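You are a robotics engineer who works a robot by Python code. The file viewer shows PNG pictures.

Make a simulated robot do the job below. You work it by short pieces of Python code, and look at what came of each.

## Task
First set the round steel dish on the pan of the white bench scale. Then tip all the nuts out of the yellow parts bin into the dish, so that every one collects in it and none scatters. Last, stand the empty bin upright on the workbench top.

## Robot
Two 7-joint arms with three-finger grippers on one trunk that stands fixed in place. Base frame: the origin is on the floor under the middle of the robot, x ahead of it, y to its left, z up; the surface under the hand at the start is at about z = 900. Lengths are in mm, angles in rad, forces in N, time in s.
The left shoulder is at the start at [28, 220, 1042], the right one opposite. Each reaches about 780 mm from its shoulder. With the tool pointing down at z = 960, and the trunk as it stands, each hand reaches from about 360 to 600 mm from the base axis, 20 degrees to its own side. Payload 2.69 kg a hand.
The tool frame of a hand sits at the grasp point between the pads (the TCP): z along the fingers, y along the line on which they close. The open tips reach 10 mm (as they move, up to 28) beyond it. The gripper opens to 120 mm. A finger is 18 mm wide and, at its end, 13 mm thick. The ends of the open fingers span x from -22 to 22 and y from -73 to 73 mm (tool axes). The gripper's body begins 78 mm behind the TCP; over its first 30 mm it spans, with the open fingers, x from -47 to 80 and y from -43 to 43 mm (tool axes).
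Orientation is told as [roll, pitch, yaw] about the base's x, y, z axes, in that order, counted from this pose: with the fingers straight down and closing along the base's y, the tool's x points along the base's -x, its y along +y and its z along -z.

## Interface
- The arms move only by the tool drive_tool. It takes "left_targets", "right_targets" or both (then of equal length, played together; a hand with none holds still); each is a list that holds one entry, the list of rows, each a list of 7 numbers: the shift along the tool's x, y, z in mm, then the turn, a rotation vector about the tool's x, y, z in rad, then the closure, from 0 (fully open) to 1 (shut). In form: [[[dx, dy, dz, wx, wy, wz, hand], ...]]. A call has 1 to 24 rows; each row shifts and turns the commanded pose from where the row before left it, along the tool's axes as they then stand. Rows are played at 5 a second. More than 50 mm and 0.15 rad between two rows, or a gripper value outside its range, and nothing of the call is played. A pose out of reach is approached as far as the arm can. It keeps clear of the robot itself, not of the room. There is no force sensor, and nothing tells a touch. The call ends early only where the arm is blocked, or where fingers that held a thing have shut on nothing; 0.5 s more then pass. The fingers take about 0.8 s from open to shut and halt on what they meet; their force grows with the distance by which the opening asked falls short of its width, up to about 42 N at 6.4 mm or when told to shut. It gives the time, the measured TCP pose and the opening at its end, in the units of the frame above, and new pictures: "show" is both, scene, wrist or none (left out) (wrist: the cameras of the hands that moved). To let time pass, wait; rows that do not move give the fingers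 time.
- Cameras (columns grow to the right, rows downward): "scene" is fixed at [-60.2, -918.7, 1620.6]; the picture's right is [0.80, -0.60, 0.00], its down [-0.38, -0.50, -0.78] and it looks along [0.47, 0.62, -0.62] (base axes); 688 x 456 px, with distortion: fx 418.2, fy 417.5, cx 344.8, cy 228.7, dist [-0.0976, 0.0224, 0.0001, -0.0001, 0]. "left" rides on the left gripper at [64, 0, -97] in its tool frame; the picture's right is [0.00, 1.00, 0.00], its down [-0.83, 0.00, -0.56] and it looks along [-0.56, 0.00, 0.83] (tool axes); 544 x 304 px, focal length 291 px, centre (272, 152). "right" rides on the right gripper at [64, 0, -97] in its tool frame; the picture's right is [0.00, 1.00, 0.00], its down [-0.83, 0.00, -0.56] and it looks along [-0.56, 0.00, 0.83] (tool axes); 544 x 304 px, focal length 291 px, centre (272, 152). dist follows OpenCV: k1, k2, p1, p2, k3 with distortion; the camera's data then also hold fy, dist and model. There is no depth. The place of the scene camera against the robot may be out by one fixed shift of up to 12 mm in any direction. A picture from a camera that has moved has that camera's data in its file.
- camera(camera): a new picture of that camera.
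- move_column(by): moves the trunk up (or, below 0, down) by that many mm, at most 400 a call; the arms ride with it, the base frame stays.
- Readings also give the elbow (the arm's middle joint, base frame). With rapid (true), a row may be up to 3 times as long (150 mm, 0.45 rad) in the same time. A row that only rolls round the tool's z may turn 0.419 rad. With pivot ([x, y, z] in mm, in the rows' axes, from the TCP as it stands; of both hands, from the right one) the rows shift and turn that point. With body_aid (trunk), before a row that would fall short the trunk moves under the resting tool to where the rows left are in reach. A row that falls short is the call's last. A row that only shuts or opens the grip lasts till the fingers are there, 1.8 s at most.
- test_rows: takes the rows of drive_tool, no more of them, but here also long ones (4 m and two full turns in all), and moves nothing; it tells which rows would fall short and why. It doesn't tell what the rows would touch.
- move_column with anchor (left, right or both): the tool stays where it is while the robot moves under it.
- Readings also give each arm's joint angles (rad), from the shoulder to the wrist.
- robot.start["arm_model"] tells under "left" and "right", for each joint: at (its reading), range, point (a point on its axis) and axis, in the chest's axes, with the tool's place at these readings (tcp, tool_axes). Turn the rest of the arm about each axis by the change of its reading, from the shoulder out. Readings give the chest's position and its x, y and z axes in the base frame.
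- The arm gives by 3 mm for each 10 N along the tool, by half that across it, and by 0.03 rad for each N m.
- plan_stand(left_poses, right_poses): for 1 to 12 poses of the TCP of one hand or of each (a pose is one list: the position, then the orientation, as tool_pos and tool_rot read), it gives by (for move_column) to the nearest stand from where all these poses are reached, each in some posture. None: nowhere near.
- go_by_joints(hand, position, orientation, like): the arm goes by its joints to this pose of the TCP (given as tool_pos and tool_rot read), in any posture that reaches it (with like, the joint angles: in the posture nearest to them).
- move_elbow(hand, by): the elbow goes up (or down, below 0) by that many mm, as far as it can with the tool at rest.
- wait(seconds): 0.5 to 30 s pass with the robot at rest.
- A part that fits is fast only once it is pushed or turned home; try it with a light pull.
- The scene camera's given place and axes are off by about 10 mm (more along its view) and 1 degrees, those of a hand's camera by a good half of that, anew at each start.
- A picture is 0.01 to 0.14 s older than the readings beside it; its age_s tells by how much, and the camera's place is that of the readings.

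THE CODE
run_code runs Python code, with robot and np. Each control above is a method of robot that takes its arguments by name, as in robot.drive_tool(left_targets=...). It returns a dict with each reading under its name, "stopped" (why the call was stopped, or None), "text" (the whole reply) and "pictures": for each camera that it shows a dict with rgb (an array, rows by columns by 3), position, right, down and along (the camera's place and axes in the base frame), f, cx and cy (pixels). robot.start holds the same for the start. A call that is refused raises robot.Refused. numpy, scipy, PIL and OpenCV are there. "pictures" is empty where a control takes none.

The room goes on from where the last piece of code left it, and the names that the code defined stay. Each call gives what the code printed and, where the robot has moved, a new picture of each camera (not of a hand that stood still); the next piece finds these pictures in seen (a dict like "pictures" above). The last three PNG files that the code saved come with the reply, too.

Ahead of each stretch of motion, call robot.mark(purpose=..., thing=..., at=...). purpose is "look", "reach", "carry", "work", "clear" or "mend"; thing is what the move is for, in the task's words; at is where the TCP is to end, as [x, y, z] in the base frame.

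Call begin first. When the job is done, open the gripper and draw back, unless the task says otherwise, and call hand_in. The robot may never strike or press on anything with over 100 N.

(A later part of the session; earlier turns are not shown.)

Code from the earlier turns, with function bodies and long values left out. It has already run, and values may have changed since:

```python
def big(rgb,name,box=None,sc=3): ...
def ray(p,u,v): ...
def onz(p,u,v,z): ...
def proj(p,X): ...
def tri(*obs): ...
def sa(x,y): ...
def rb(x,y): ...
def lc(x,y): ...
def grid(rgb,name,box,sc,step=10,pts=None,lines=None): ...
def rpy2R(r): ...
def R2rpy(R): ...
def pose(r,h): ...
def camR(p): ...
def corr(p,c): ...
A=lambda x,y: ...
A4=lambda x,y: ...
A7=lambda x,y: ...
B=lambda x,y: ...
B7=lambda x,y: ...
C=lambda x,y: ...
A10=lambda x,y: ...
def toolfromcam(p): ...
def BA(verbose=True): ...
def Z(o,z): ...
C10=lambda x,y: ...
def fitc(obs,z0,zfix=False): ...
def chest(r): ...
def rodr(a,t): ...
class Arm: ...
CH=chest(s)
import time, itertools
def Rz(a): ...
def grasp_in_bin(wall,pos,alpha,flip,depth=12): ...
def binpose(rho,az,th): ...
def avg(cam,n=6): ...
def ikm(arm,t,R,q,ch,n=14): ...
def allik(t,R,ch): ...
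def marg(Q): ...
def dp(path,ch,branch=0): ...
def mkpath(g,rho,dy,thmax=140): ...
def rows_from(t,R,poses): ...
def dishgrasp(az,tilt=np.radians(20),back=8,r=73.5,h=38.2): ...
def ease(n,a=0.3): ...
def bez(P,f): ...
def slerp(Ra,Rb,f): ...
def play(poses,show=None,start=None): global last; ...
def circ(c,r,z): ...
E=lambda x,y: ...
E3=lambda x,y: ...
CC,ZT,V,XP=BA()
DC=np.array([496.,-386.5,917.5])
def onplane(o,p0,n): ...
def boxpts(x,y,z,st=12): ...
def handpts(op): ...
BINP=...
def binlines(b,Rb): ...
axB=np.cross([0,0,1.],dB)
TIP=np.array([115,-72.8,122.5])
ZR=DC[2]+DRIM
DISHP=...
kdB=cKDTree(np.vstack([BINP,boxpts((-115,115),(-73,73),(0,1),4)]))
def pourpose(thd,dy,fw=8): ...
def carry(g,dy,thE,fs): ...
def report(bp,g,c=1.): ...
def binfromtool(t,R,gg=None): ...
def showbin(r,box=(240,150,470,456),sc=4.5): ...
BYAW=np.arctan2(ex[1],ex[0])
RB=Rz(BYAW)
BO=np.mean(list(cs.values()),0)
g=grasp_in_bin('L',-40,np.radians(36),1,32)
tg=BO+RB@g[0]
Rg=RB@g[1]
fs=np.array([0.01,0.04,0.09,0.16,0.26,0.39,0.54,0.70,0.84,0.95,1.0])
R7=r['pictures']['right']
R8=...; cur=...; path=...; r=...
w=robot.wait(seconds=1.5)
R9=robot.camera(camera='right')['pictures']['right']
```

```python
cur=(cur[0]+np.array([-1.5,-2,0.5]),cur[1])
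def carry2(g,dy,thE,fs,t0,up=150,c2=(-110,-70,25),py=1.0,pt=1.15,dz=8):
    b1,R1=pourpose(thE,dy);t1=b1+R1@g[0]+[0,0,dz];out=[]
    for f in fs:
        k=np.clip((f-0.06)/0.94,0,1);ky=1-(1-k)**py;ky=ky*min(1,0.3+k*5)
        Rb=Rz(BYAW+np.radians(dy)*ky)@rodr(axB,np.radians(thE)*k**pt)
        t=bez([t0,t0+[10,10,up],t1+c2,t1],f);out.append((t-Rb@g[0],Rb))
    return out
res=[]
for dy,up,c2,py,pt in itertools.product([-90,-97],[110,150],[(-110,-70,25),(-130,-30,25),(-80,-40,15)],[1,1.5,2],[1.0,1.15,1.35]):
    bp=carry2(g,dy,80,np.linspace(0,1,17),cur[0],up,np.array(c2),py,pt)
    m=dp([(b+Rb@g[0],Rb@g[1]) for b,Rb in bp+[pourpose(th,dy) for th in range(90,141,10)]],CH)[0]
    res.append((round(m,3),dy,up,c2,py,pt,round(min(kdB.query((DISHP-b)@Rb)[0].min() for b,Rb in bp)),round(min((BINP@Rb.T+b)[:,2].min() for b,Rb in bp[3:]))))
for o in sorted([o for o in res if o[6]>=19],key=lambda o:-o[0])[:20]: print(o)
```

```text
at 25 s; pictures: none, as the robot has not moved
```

```python
res=[]
for dy,up,c2,py,pt in itertools.product([-90,-97],[110,150],[(-110,-70,30),(-130,-30,30),(-80,-40,20)],[1,1.5,2],[1.0,1.15,1.35]):
    bp=carry2(g,dy,80,np.linspace(0,1,17),cur[0],up,np.array(c2),py,pt,dz=18)
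    m=dp([(b+Rb@g[0],Rb@g[1]) for b,Rb in bp+[pourpose(th,dy) for th in range(90,141,10)]],CH)[0]
    res.append((round(m,3),dy,up,c2,py,pt,round(min(kdB.query((DISHP-b)@Rb)[0].min() for b,Rb in bp)),round(min((BINP@Rb.T+b)[:,2].min() for b,Rb in bp[3:]))))
for o in sorted([o for o in res if o[6]>=19],key=lambda o:-o[0])[:20]: print(o)
print(max(o[6] for o in res))
```

```text
(np.float64(0.12), -90, 110, (-110, -70, 30), 2, 1.35, 26, 963)
(np.float64(0.12), -90, 110, (-80, -40, 20), 2, 1.35, 23, 963)
(np.float64(0.12), -90, 150, (-80, -40, 20), 2, 1.35, 24, 977)
(np.float64(0.113), -90, 110, (-130, -30, 30), 2, 1.35, 25, 963)
(np.float64(0.11), -90, 110, (-110, -70, 30), 2, 1.15, 25, 954)
(np.float64(0.11), -90, 110, (-80, -40, 20), 1.5, 1.35, 23, 963)
(np.float64(0.11), -90, 150, (-110, -70, 30), 2, 1.35, 26, 978)
(np.float64(0.103), -90, 150, (-130, -30, 30), 2, 1.35, 25, 978)
(np.float64(0.102), -90, 150, (-80, -40, 20), 1.5, 1.35, 24, 977)
(np.float64(0.1), -90, 150, (-80, -40, 20), 2, 1.15, 23, 968)
(np.float64(0.099), -90, 150, (-110, -70, 30), 2, 1.15, 26, 969)
(np.float64(0.095), -90, 110, (-110, -70, 30), 1.5, 1.35, 25, 963)
(np.float64(0.088), -90, 150, (-80, -40, 20), 2, 1.0, 21, 959)
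(np.float64(0.087), -90, 110, (-130, -30, 30), 1.5, 1.35, 25, 963)
(np.float64(0.087), -90, 110, (-130, -30, 30), 2, 1.15, 25, 954)
(np.float64(0.084), -97, 110, (-110, -70, 30), 1.5, 1.0, 23, 945)
(np.float64(0.084), -97, 110, (-110, -70, 30), 1.5, 1.15, 26, 954)
(np.float64(0.084), -97, 110, (-110, -70, 30), 1.5, 1.35, 26, 963)
(np.float64(0.084), -97, 110, (-110, -70, 30), 2, 1.0, 24, 945)
(np.float64(0.084), -97, 110, (-110, -70, 30), 2, 1.15, 26, 954)
27
at 25 s; pictures: none, as the robot has not moved
```

```python
DY=-90;T0=cur[0].copy()
def cpath(fs): return [(b+Rb@g[0],Rb@g[1],1.) for b,Rb in carry2(g,DY,80,fs,T0,150,np.array([-110,-70,30]),1.8,1.25,dz=18)]
tp_=cpath(np.linspace(0,1,17)[1:])+[(b+Rb@g[0],Rb@g[1],1.) for b,Rb in [pourpose(th,DY) for th in [90,100,110,120,130,140,145]]]
tr=robot.test_rows(right_targets=[rows_from(*cur,tp_)])['text'];print(tr)
if tr.startswith('every'):
    robot.mark(purpose='carry',thing='yellow parts bin',at=list(map(float,cpath([1.])[0][0])))
    path=cpath(0.42*ease(18,0.25))
    r=play(path,start=cur,show='both');cur=path[-1][:2];showbin(r)
```

```text
every row is in reach
max step 14.7 0.123
stopped None clock 29.6 pos [ 276.3 -473.2 1157.4] err [ 1.079 -0.298 -1.542] [ 0.003 -0.004  0.001] grip 3.4 q [2.724, -0.058, -1.869, 1.543, 1.122, -1.929, -0.976] elbow [212.1, -231.4, 1268.4] chest [9.4, -0.2, 1045.6]
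at 30 s; pictures: scene, right, a.png, b.png
```

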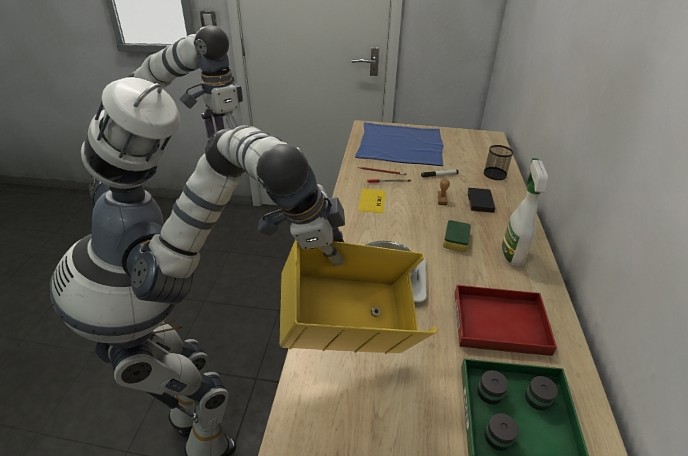

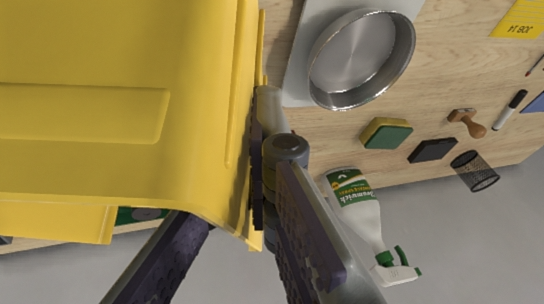

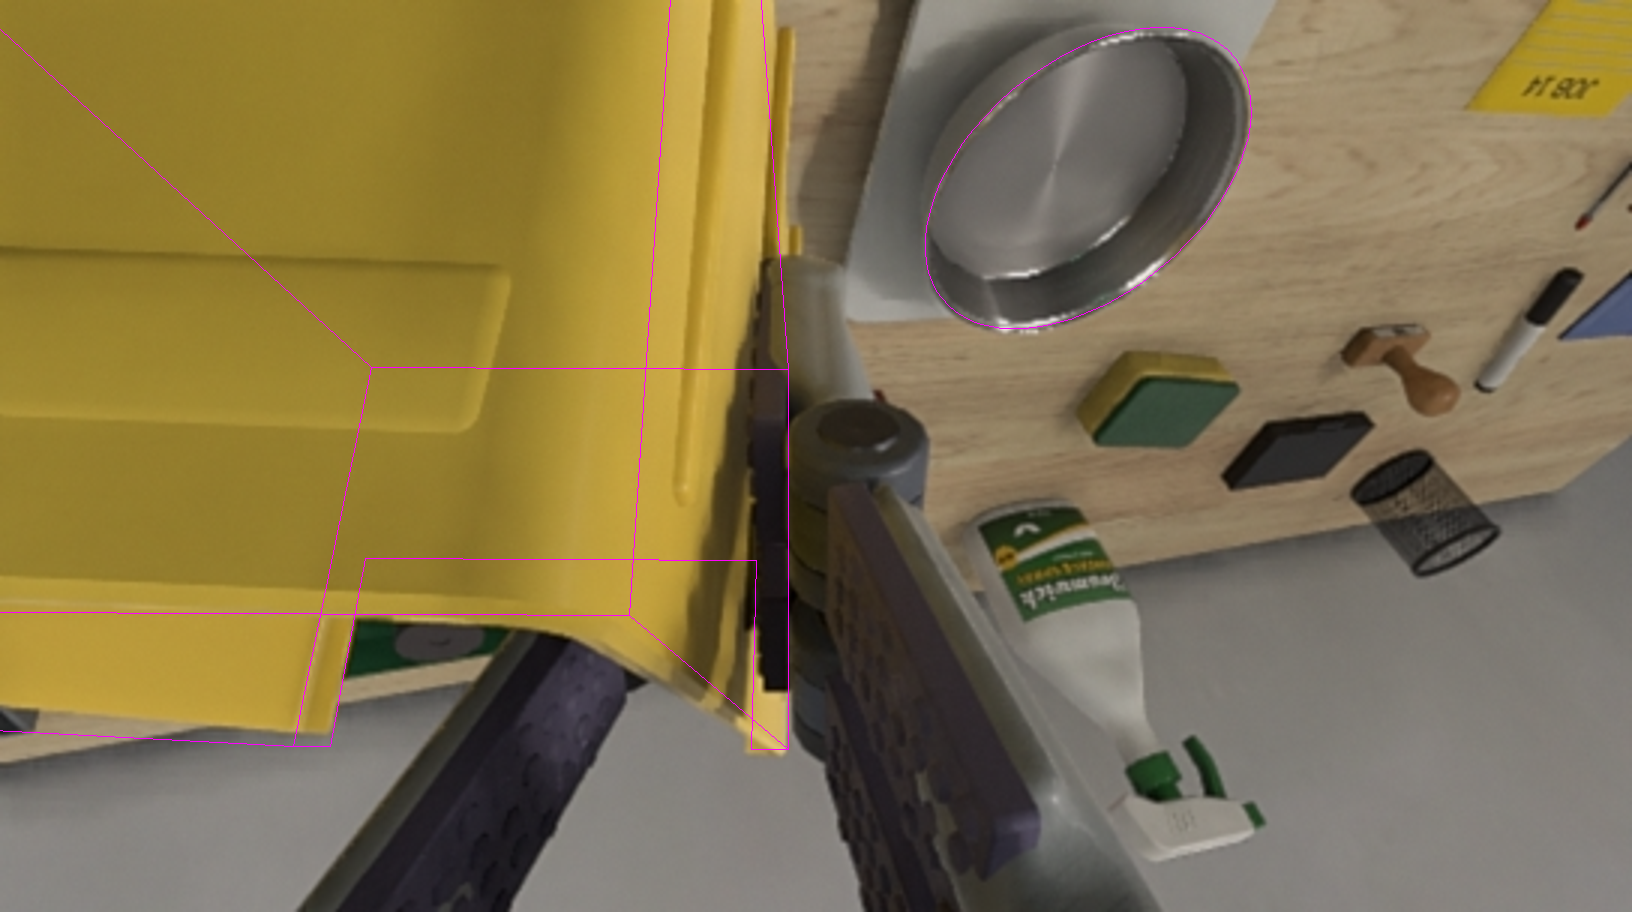

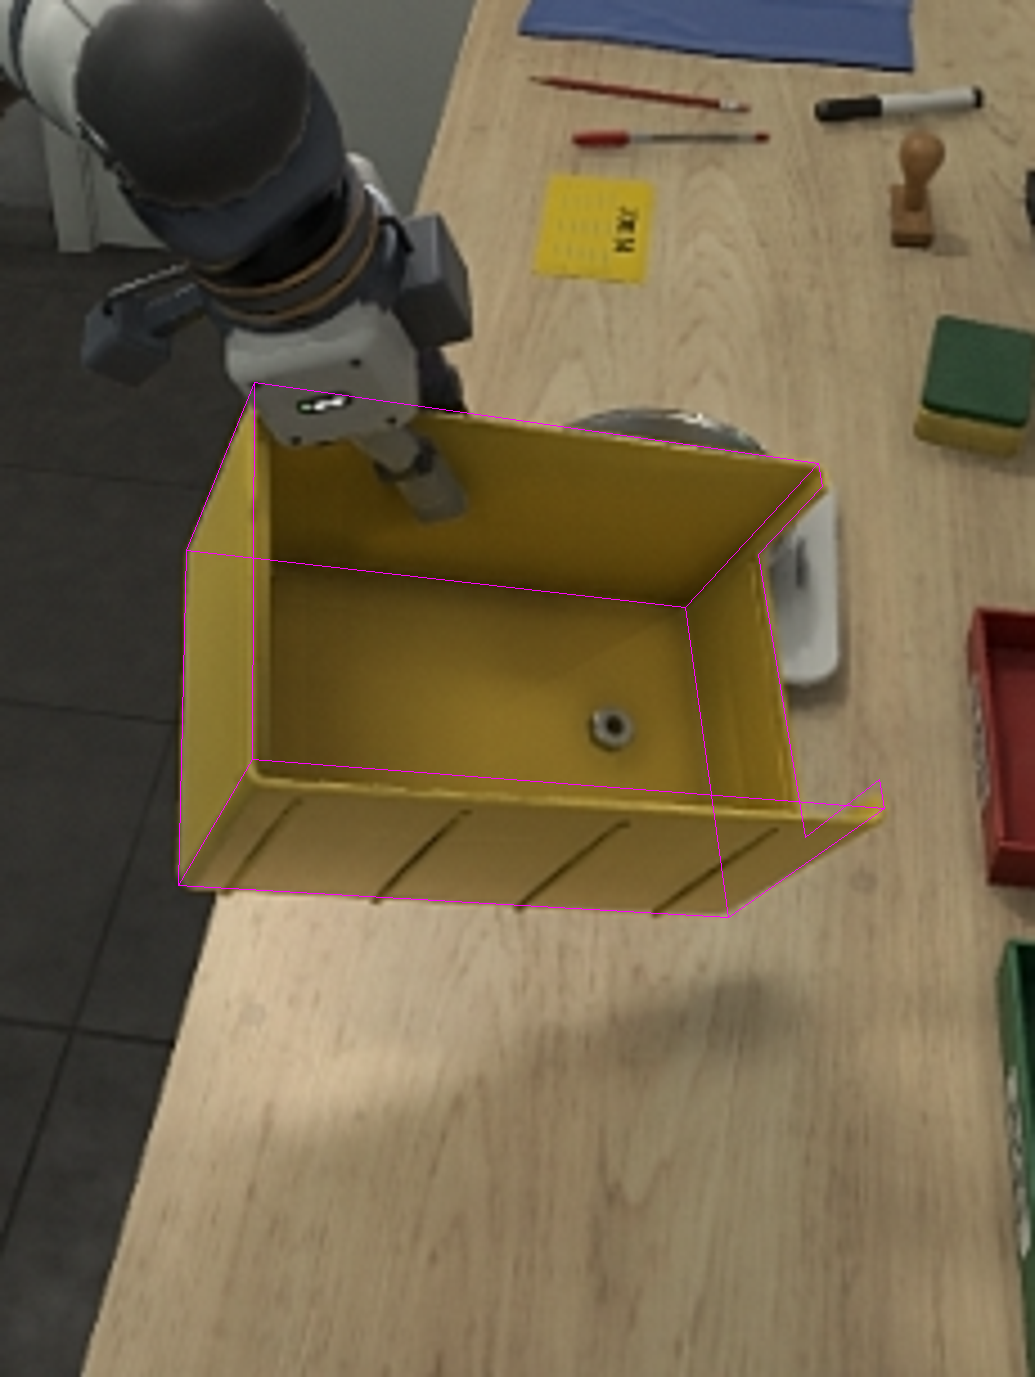

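```python
path=cpath(0.42+0.58*ease(22,0.22))
r=play(path,start=cur,show='both');cur=path[-1][:2];showbin(r,(290,110,470,320),6)
L1=robot.camera(camera='left')['pictures']['left'];VL=corr(L1,CC['left']);b,Rb=binfromtool(*toolfromcam(r['pictures']['right']))
grid(L1['rgb'],'c.png',(0,50,260,304),4.5,0,lines=[proj(VL,l)-.5 for l in binlines(b,Rb)]+[proj(VL,circ(DC,74.6,ZR))-.5])
```

```text
max step 17.3 0.077
stopped None clock 34.4 pos [ 515.7 -328.9 1204.7] err [ 2.342 -0.597 -1.918] [-0.004 -0.002  0.005] grip 3.4 q [2.704, -0.099, -1.319, 1.206, 1.744, -1.784, 0.66] elbow [227.1, -219.9, 1258.3] chest [8.8, 0.0, 1048.3]
at 34 s; pictures: scene, right, a.png, b.png, c.png
```

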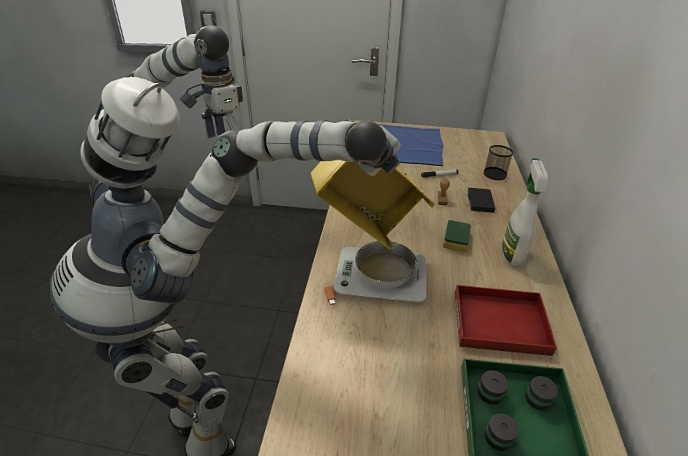

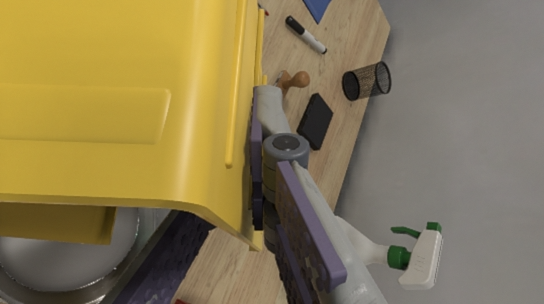

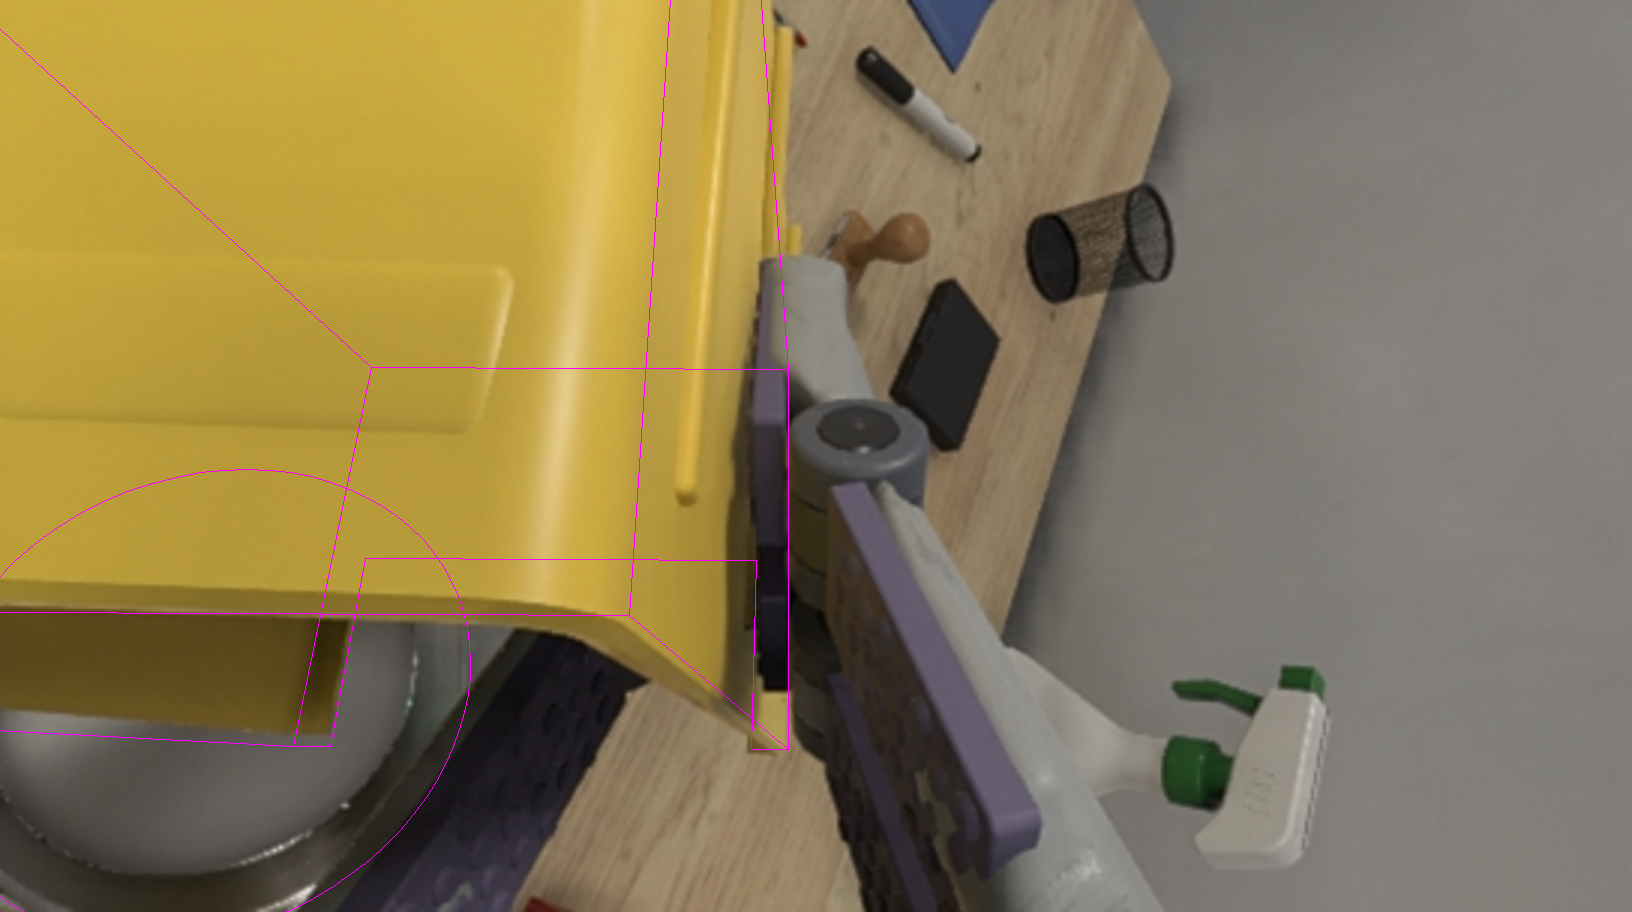

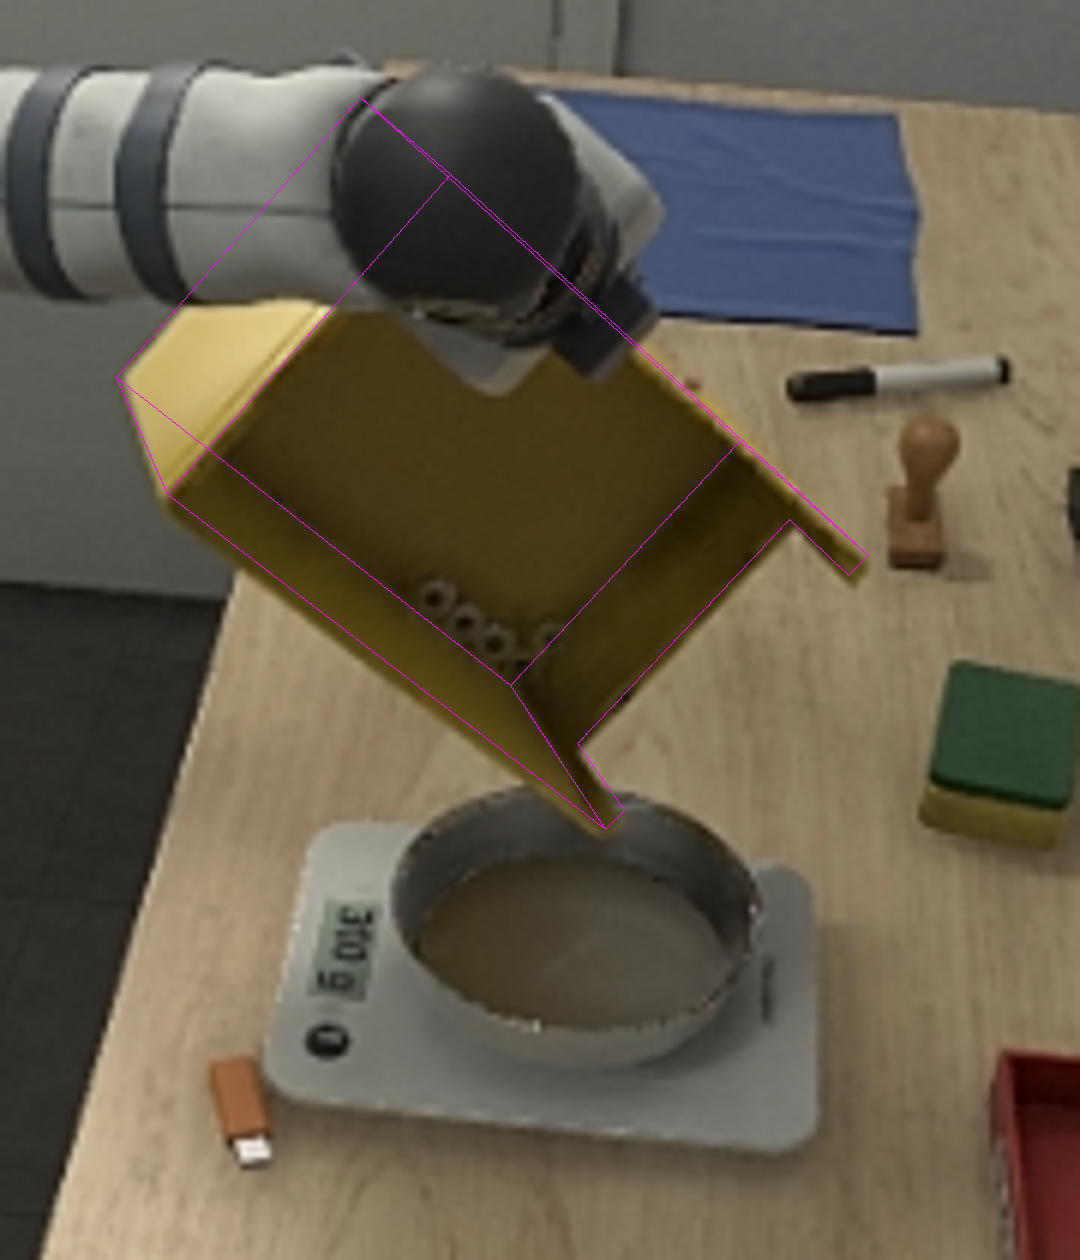

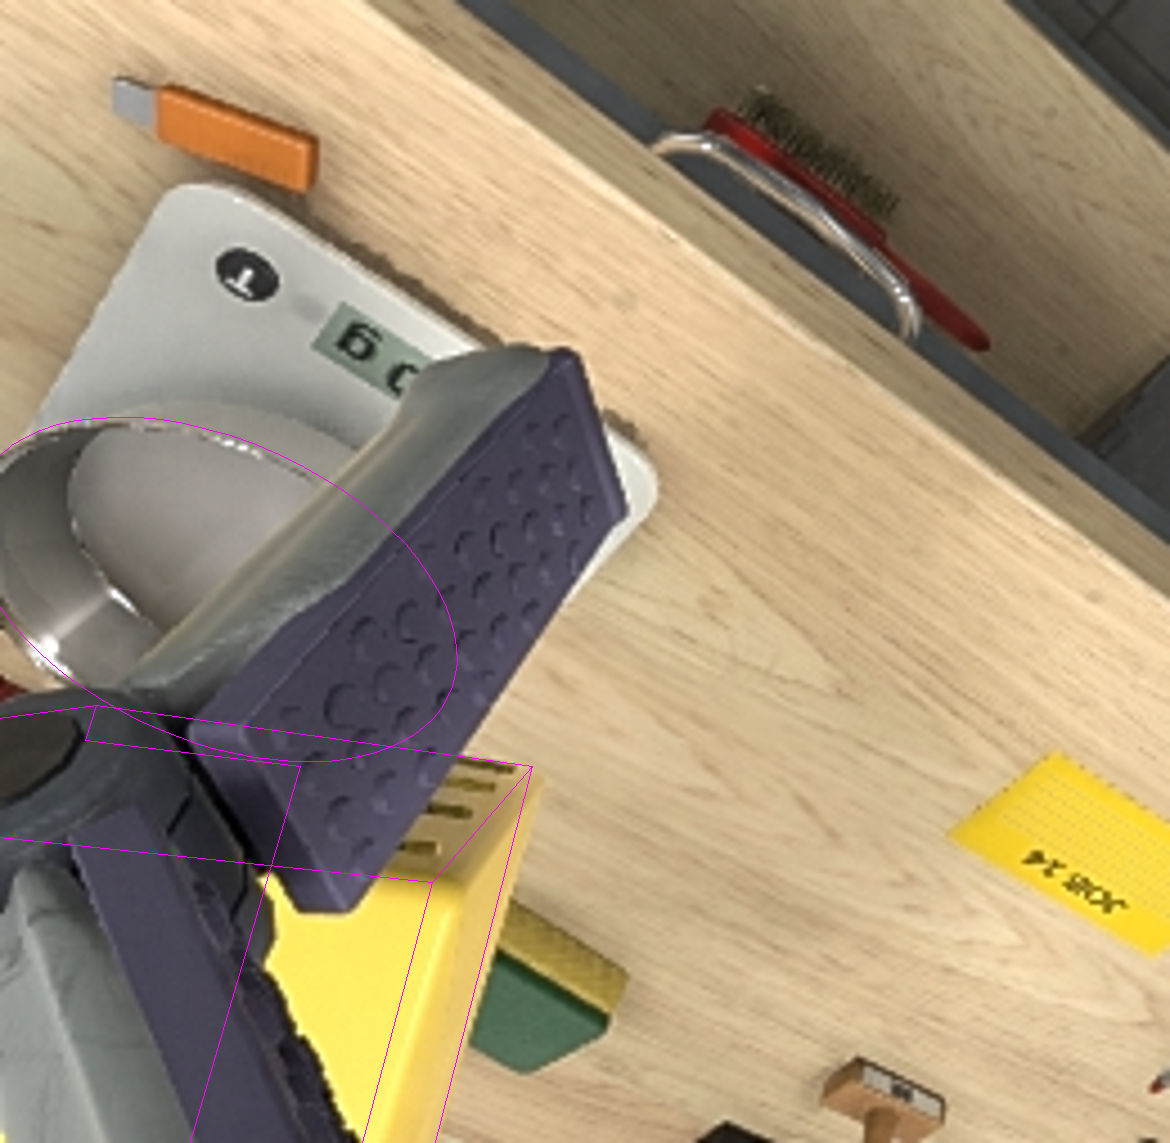

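```python
Vp=corr(r['pictures']['right'],CC['right'])
tipm=tri((Vp,100,245),(V['S0'],290+600/6,110+838/6));bc,Rc=binfromtool(*cur);print(tipm,bc+Rc@TIP)
def ppath(ths):
    out=[]
    for th in ths:
        b,Rb=pourpose(th,DY,8+5*np.clip((th-80)/12,0,1));dz=6+12*np.clip((96-th)/16,0,1)**1.5
        out.append((b+Rb@g[0]+[0,0,dz],Rb@g[1],1.))
    return out
path=ppath(80+33*ease(20,0.25))
print([round(kdB.query((DISHP-(binfromtool(t,R)[0]+tipm[0]-bc-Rc@TIP))@binfromtool(t,R)[1])[0].min()) for t,R,c in path])
tr=robot.test_rows(right_targets=[rows_from(*cur,path+ppath([120,130,140]))])['text'];print(tr)
if tr.startswith('every') and np.linalg.norm(tipm[0]-bc-Rc@TIP)<13:
    robot.mark(purpose='work',thing='nuts from the yellow parts bin into the dish',at=list(map(float,ppath([130])[0][0])))
    r=play(path,start=cur,show='both');cur=path[-1][:2];showbin(r,(290,130,490,340),6)
    L1=robot.camera(camera='left')['pictures']['left'];grid(L1['rgb'],'c.png',(0,70,180,250),6,0)
```

```text
(array([ 498.678, -394.362,  996.843]), [1.7, 1.7]) [ 492.759 -393.814 1003.892]
[25, 24, 23, 21, 19, 17, 16, 14, 13, 13, 13, 14, 15, 17, 19, 21, 22, 22, 22, 22]
every row is in reach
max step 9.3 0.037
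stopped None clock 38.6 pos [ 463.6 -444.  1165.4] err [ 1.458 -0.115  1.117] [-0.001 -0.001  0.001] grip 3.4 q [2.756, 0.354, -1.105, 1.312, 1.845, -1.925, 0.485] elbow [204.5, -345.6, 1242.3] chest [9.1, -0.2, 1047.9]
at 39 s; pictures: scene, right, a.png, b.png, c.png
```

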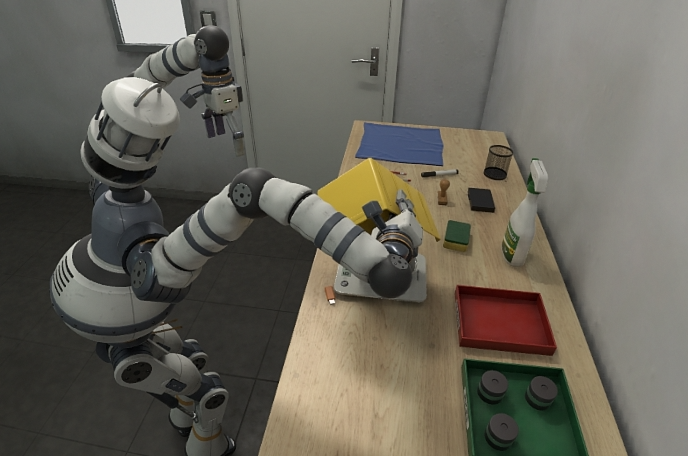

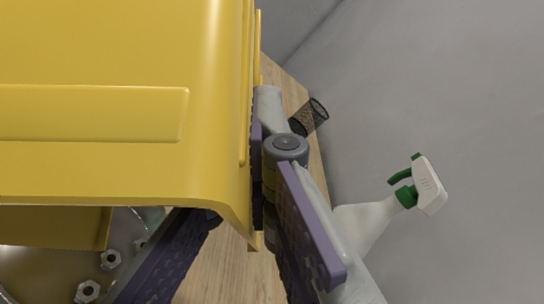

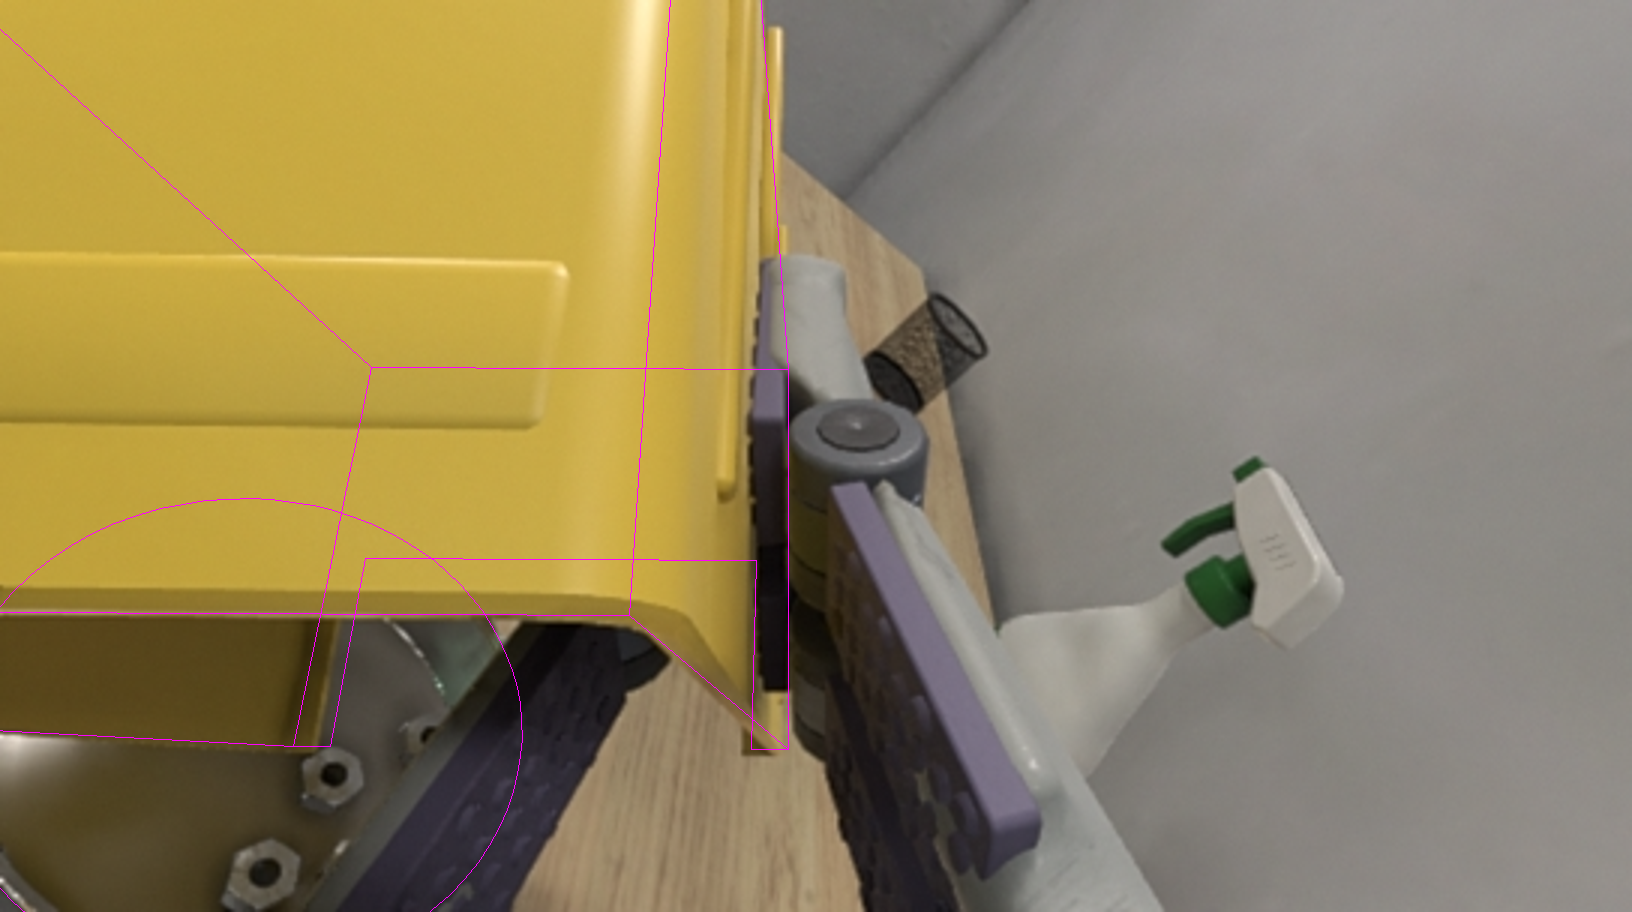

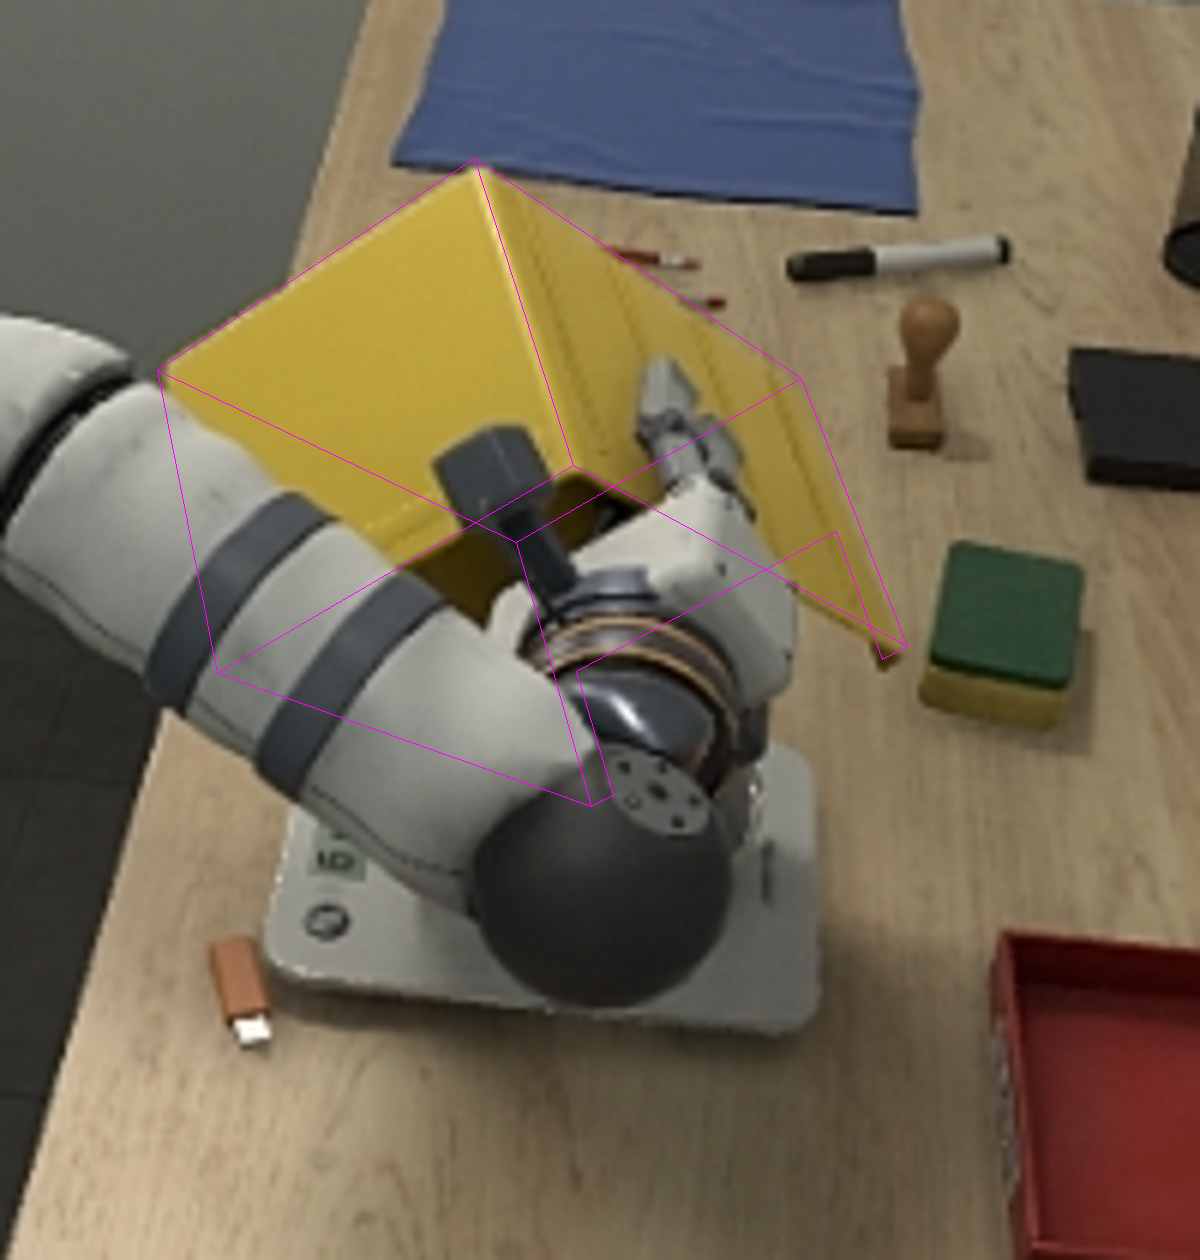

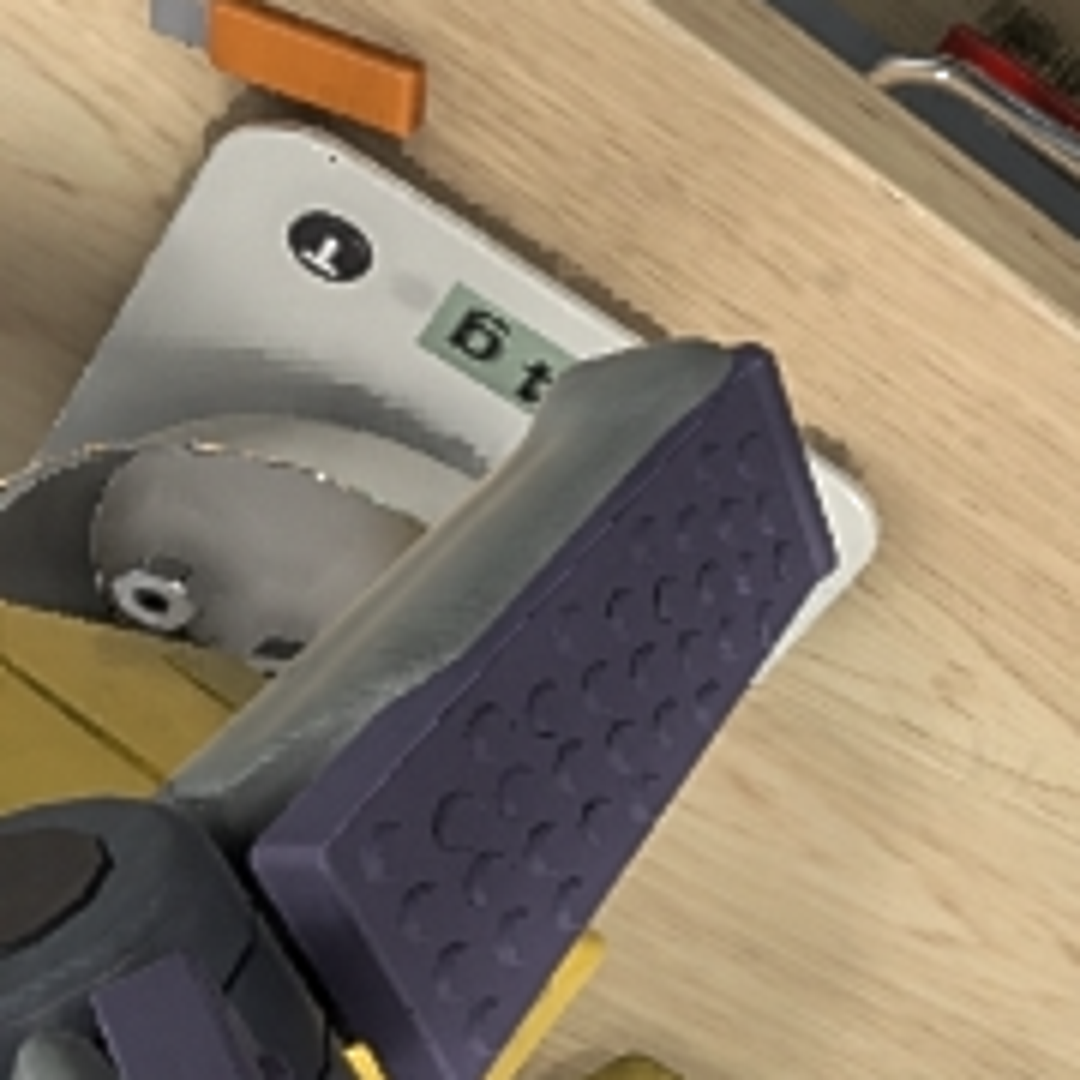

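```python
path=ppath(113+17*ease(13,0.25));path+=[path[-1]]*2
r=play(path,start=cur,show='both');cur=path[-1][:2];showbin(r,(290,150,490,380),5.5)
L1=robot.camera(camera='left')['pictures']['left'];grid(L1['rgb'],'c.png',(0,70,180,250),6,0)
grid(np.clip(r['pictures']['right']['rgb']*1.6,0,255),'a.png',(0,180,220,304),6,0)
```

```text
max step 6.3 0.029
stopped None clock 41.7 pos [ 439.8 -498.8 1138.6] err [ 1.257 -1.658 -0.884] [-0.003  0.007  0.001] grip 3.4 q [2.745, 0.639, -0.937, 1.225, 1.852, -1.96, 0.511] elbow [178.6, -411.1, 1204.3] chest [8.6, -0.1, 1048.5]
at 42 s; pictures: scene, right, b.png, c.png, a.png
```

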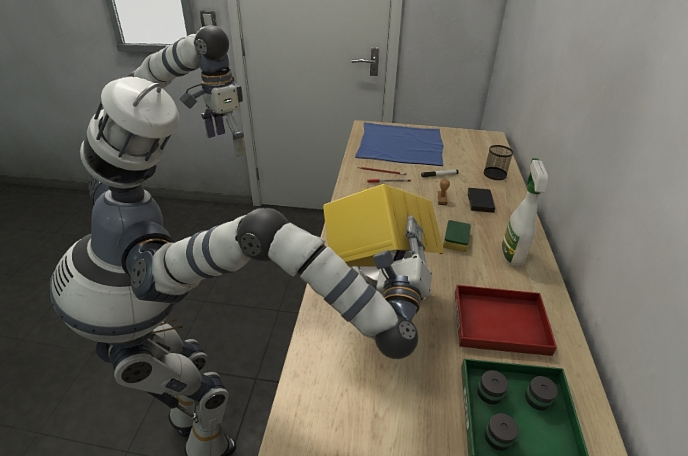

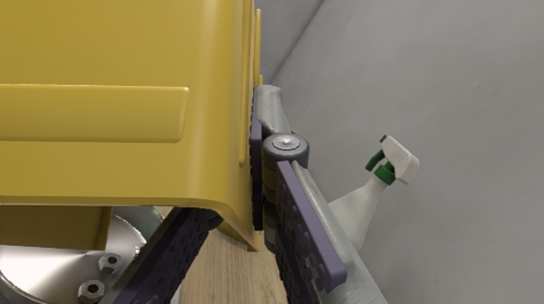

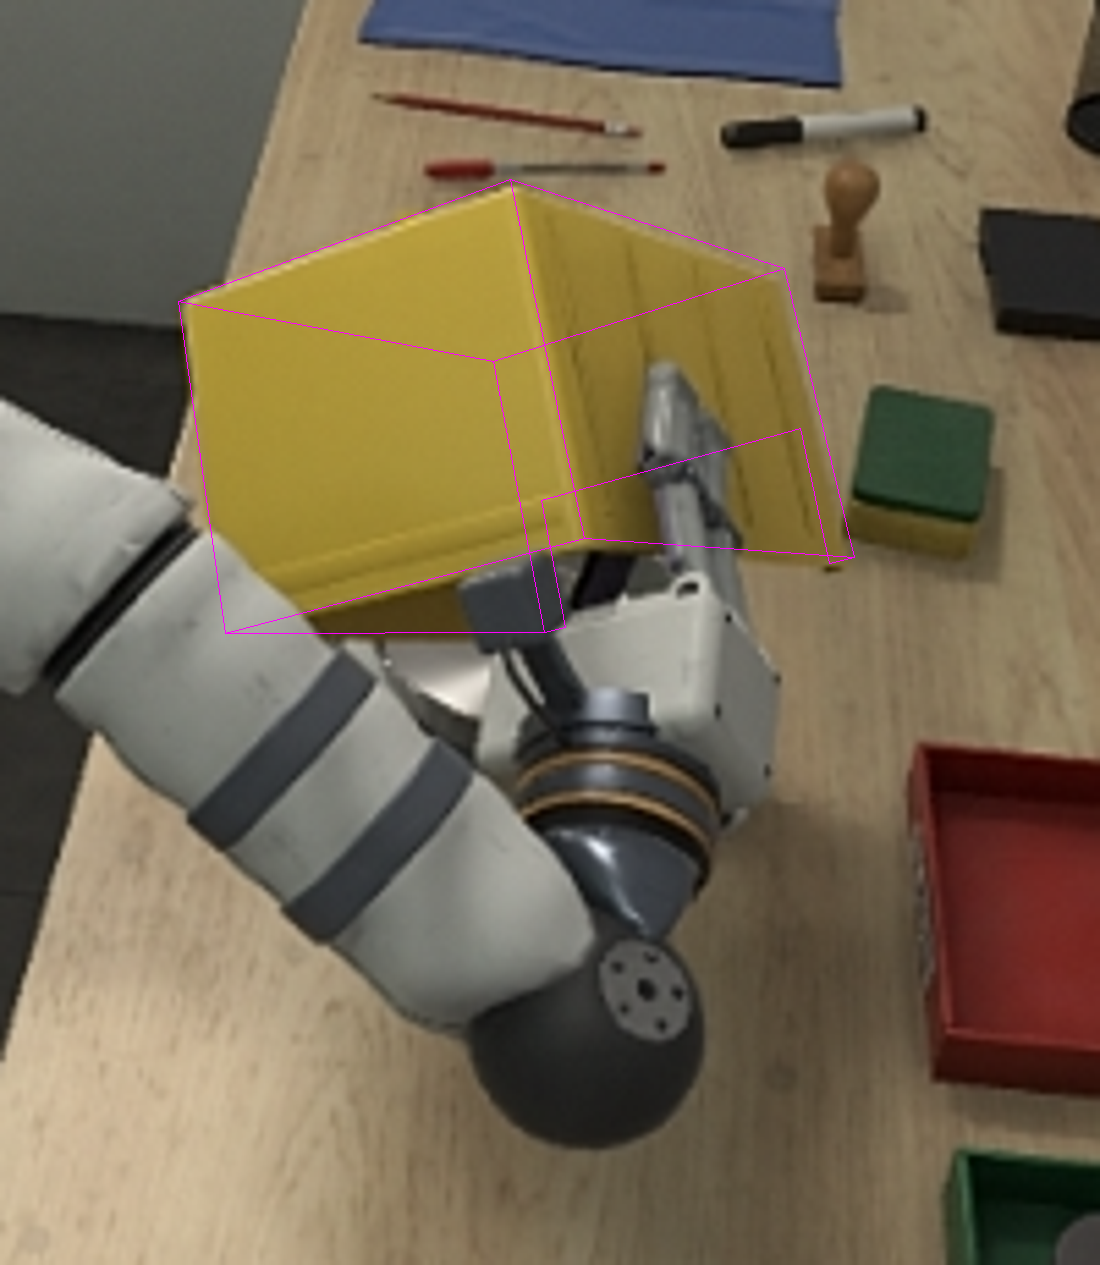

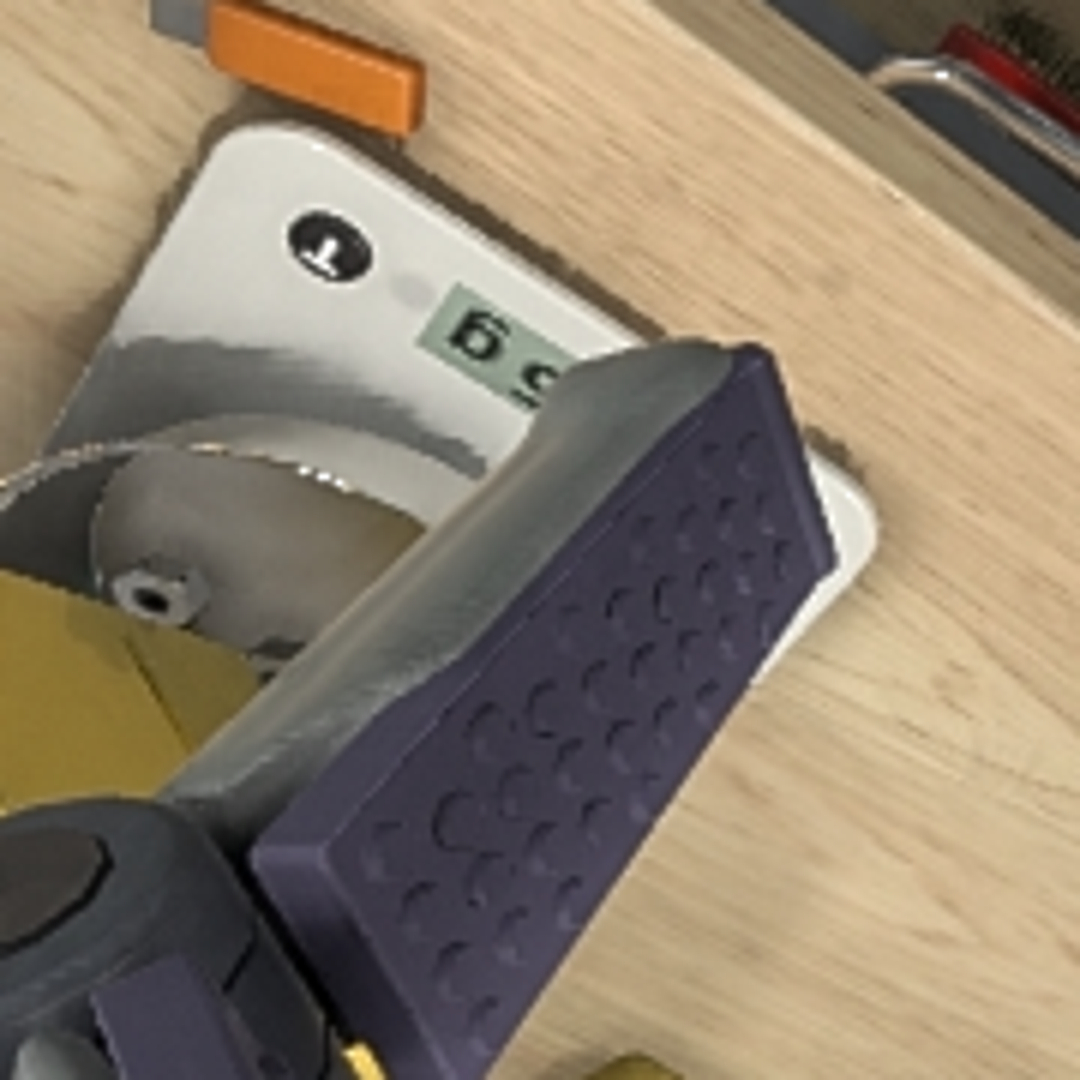

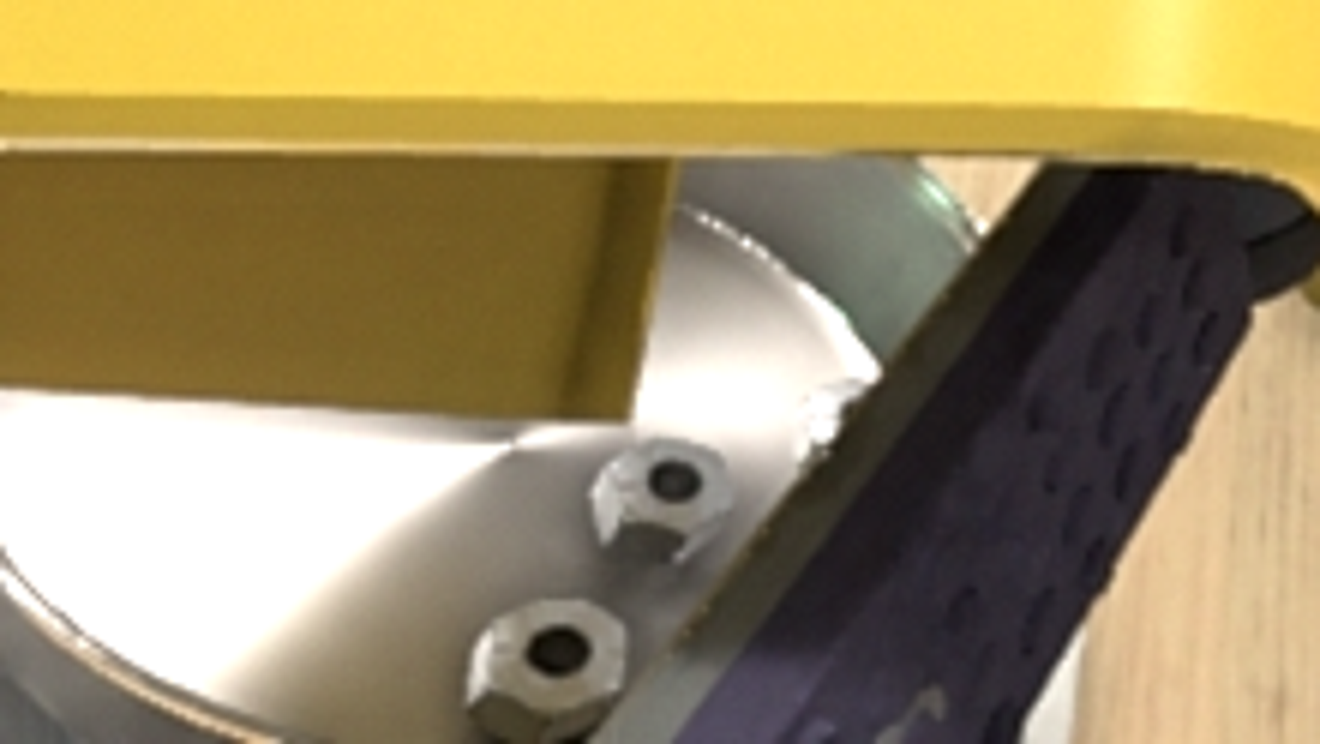

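```python
robot.mark(purpose='carry',thing='empty yellow parts bin',at=list(map(float,tg)))
fs=ease(12,0.25)
path=[(t+np.array([0,0,10*np.sin(np.pi*f)]),R,c) for (t,R,c),f in zip(ppath(130-50*fs),fs)]
tr=robot.test_rows(right_targets=[rows_from(*cur,path+cpath(np.linspace(1,0,13)[1:]))])['text'];print(tr)
if tr.startswith('every'):
    r=play(path,start=cur,show='both');cur=path[-1][:2]
    Sx=avg('scene',4);grid(255*(Sx['rgb']/255)**0.7,'b.png',(300,150,450,310),8,0)
    grid(np.clip(r['pictures']['right']['rgb']*1.6,0,255),'a.png',(0,180,220,304),6,0)
```

```text
every row is in reach
max step 21.9 0.093
stopped None clock 44.7 pos [ 514.5 -331.1 1206.2] err [ 1.142 -2.797 -0.418] [ 0.003  0.001 -0.001] grip 3.4 q [2.786, -0.07, -1.18, 1.203, 1.613, -1.691, 0.66] elbow [212.7, -227.5, 1271.3] chest [8.7, -0.1, 1048.5]
at 45 s; pictures: scene, right, b.png, a.png
```

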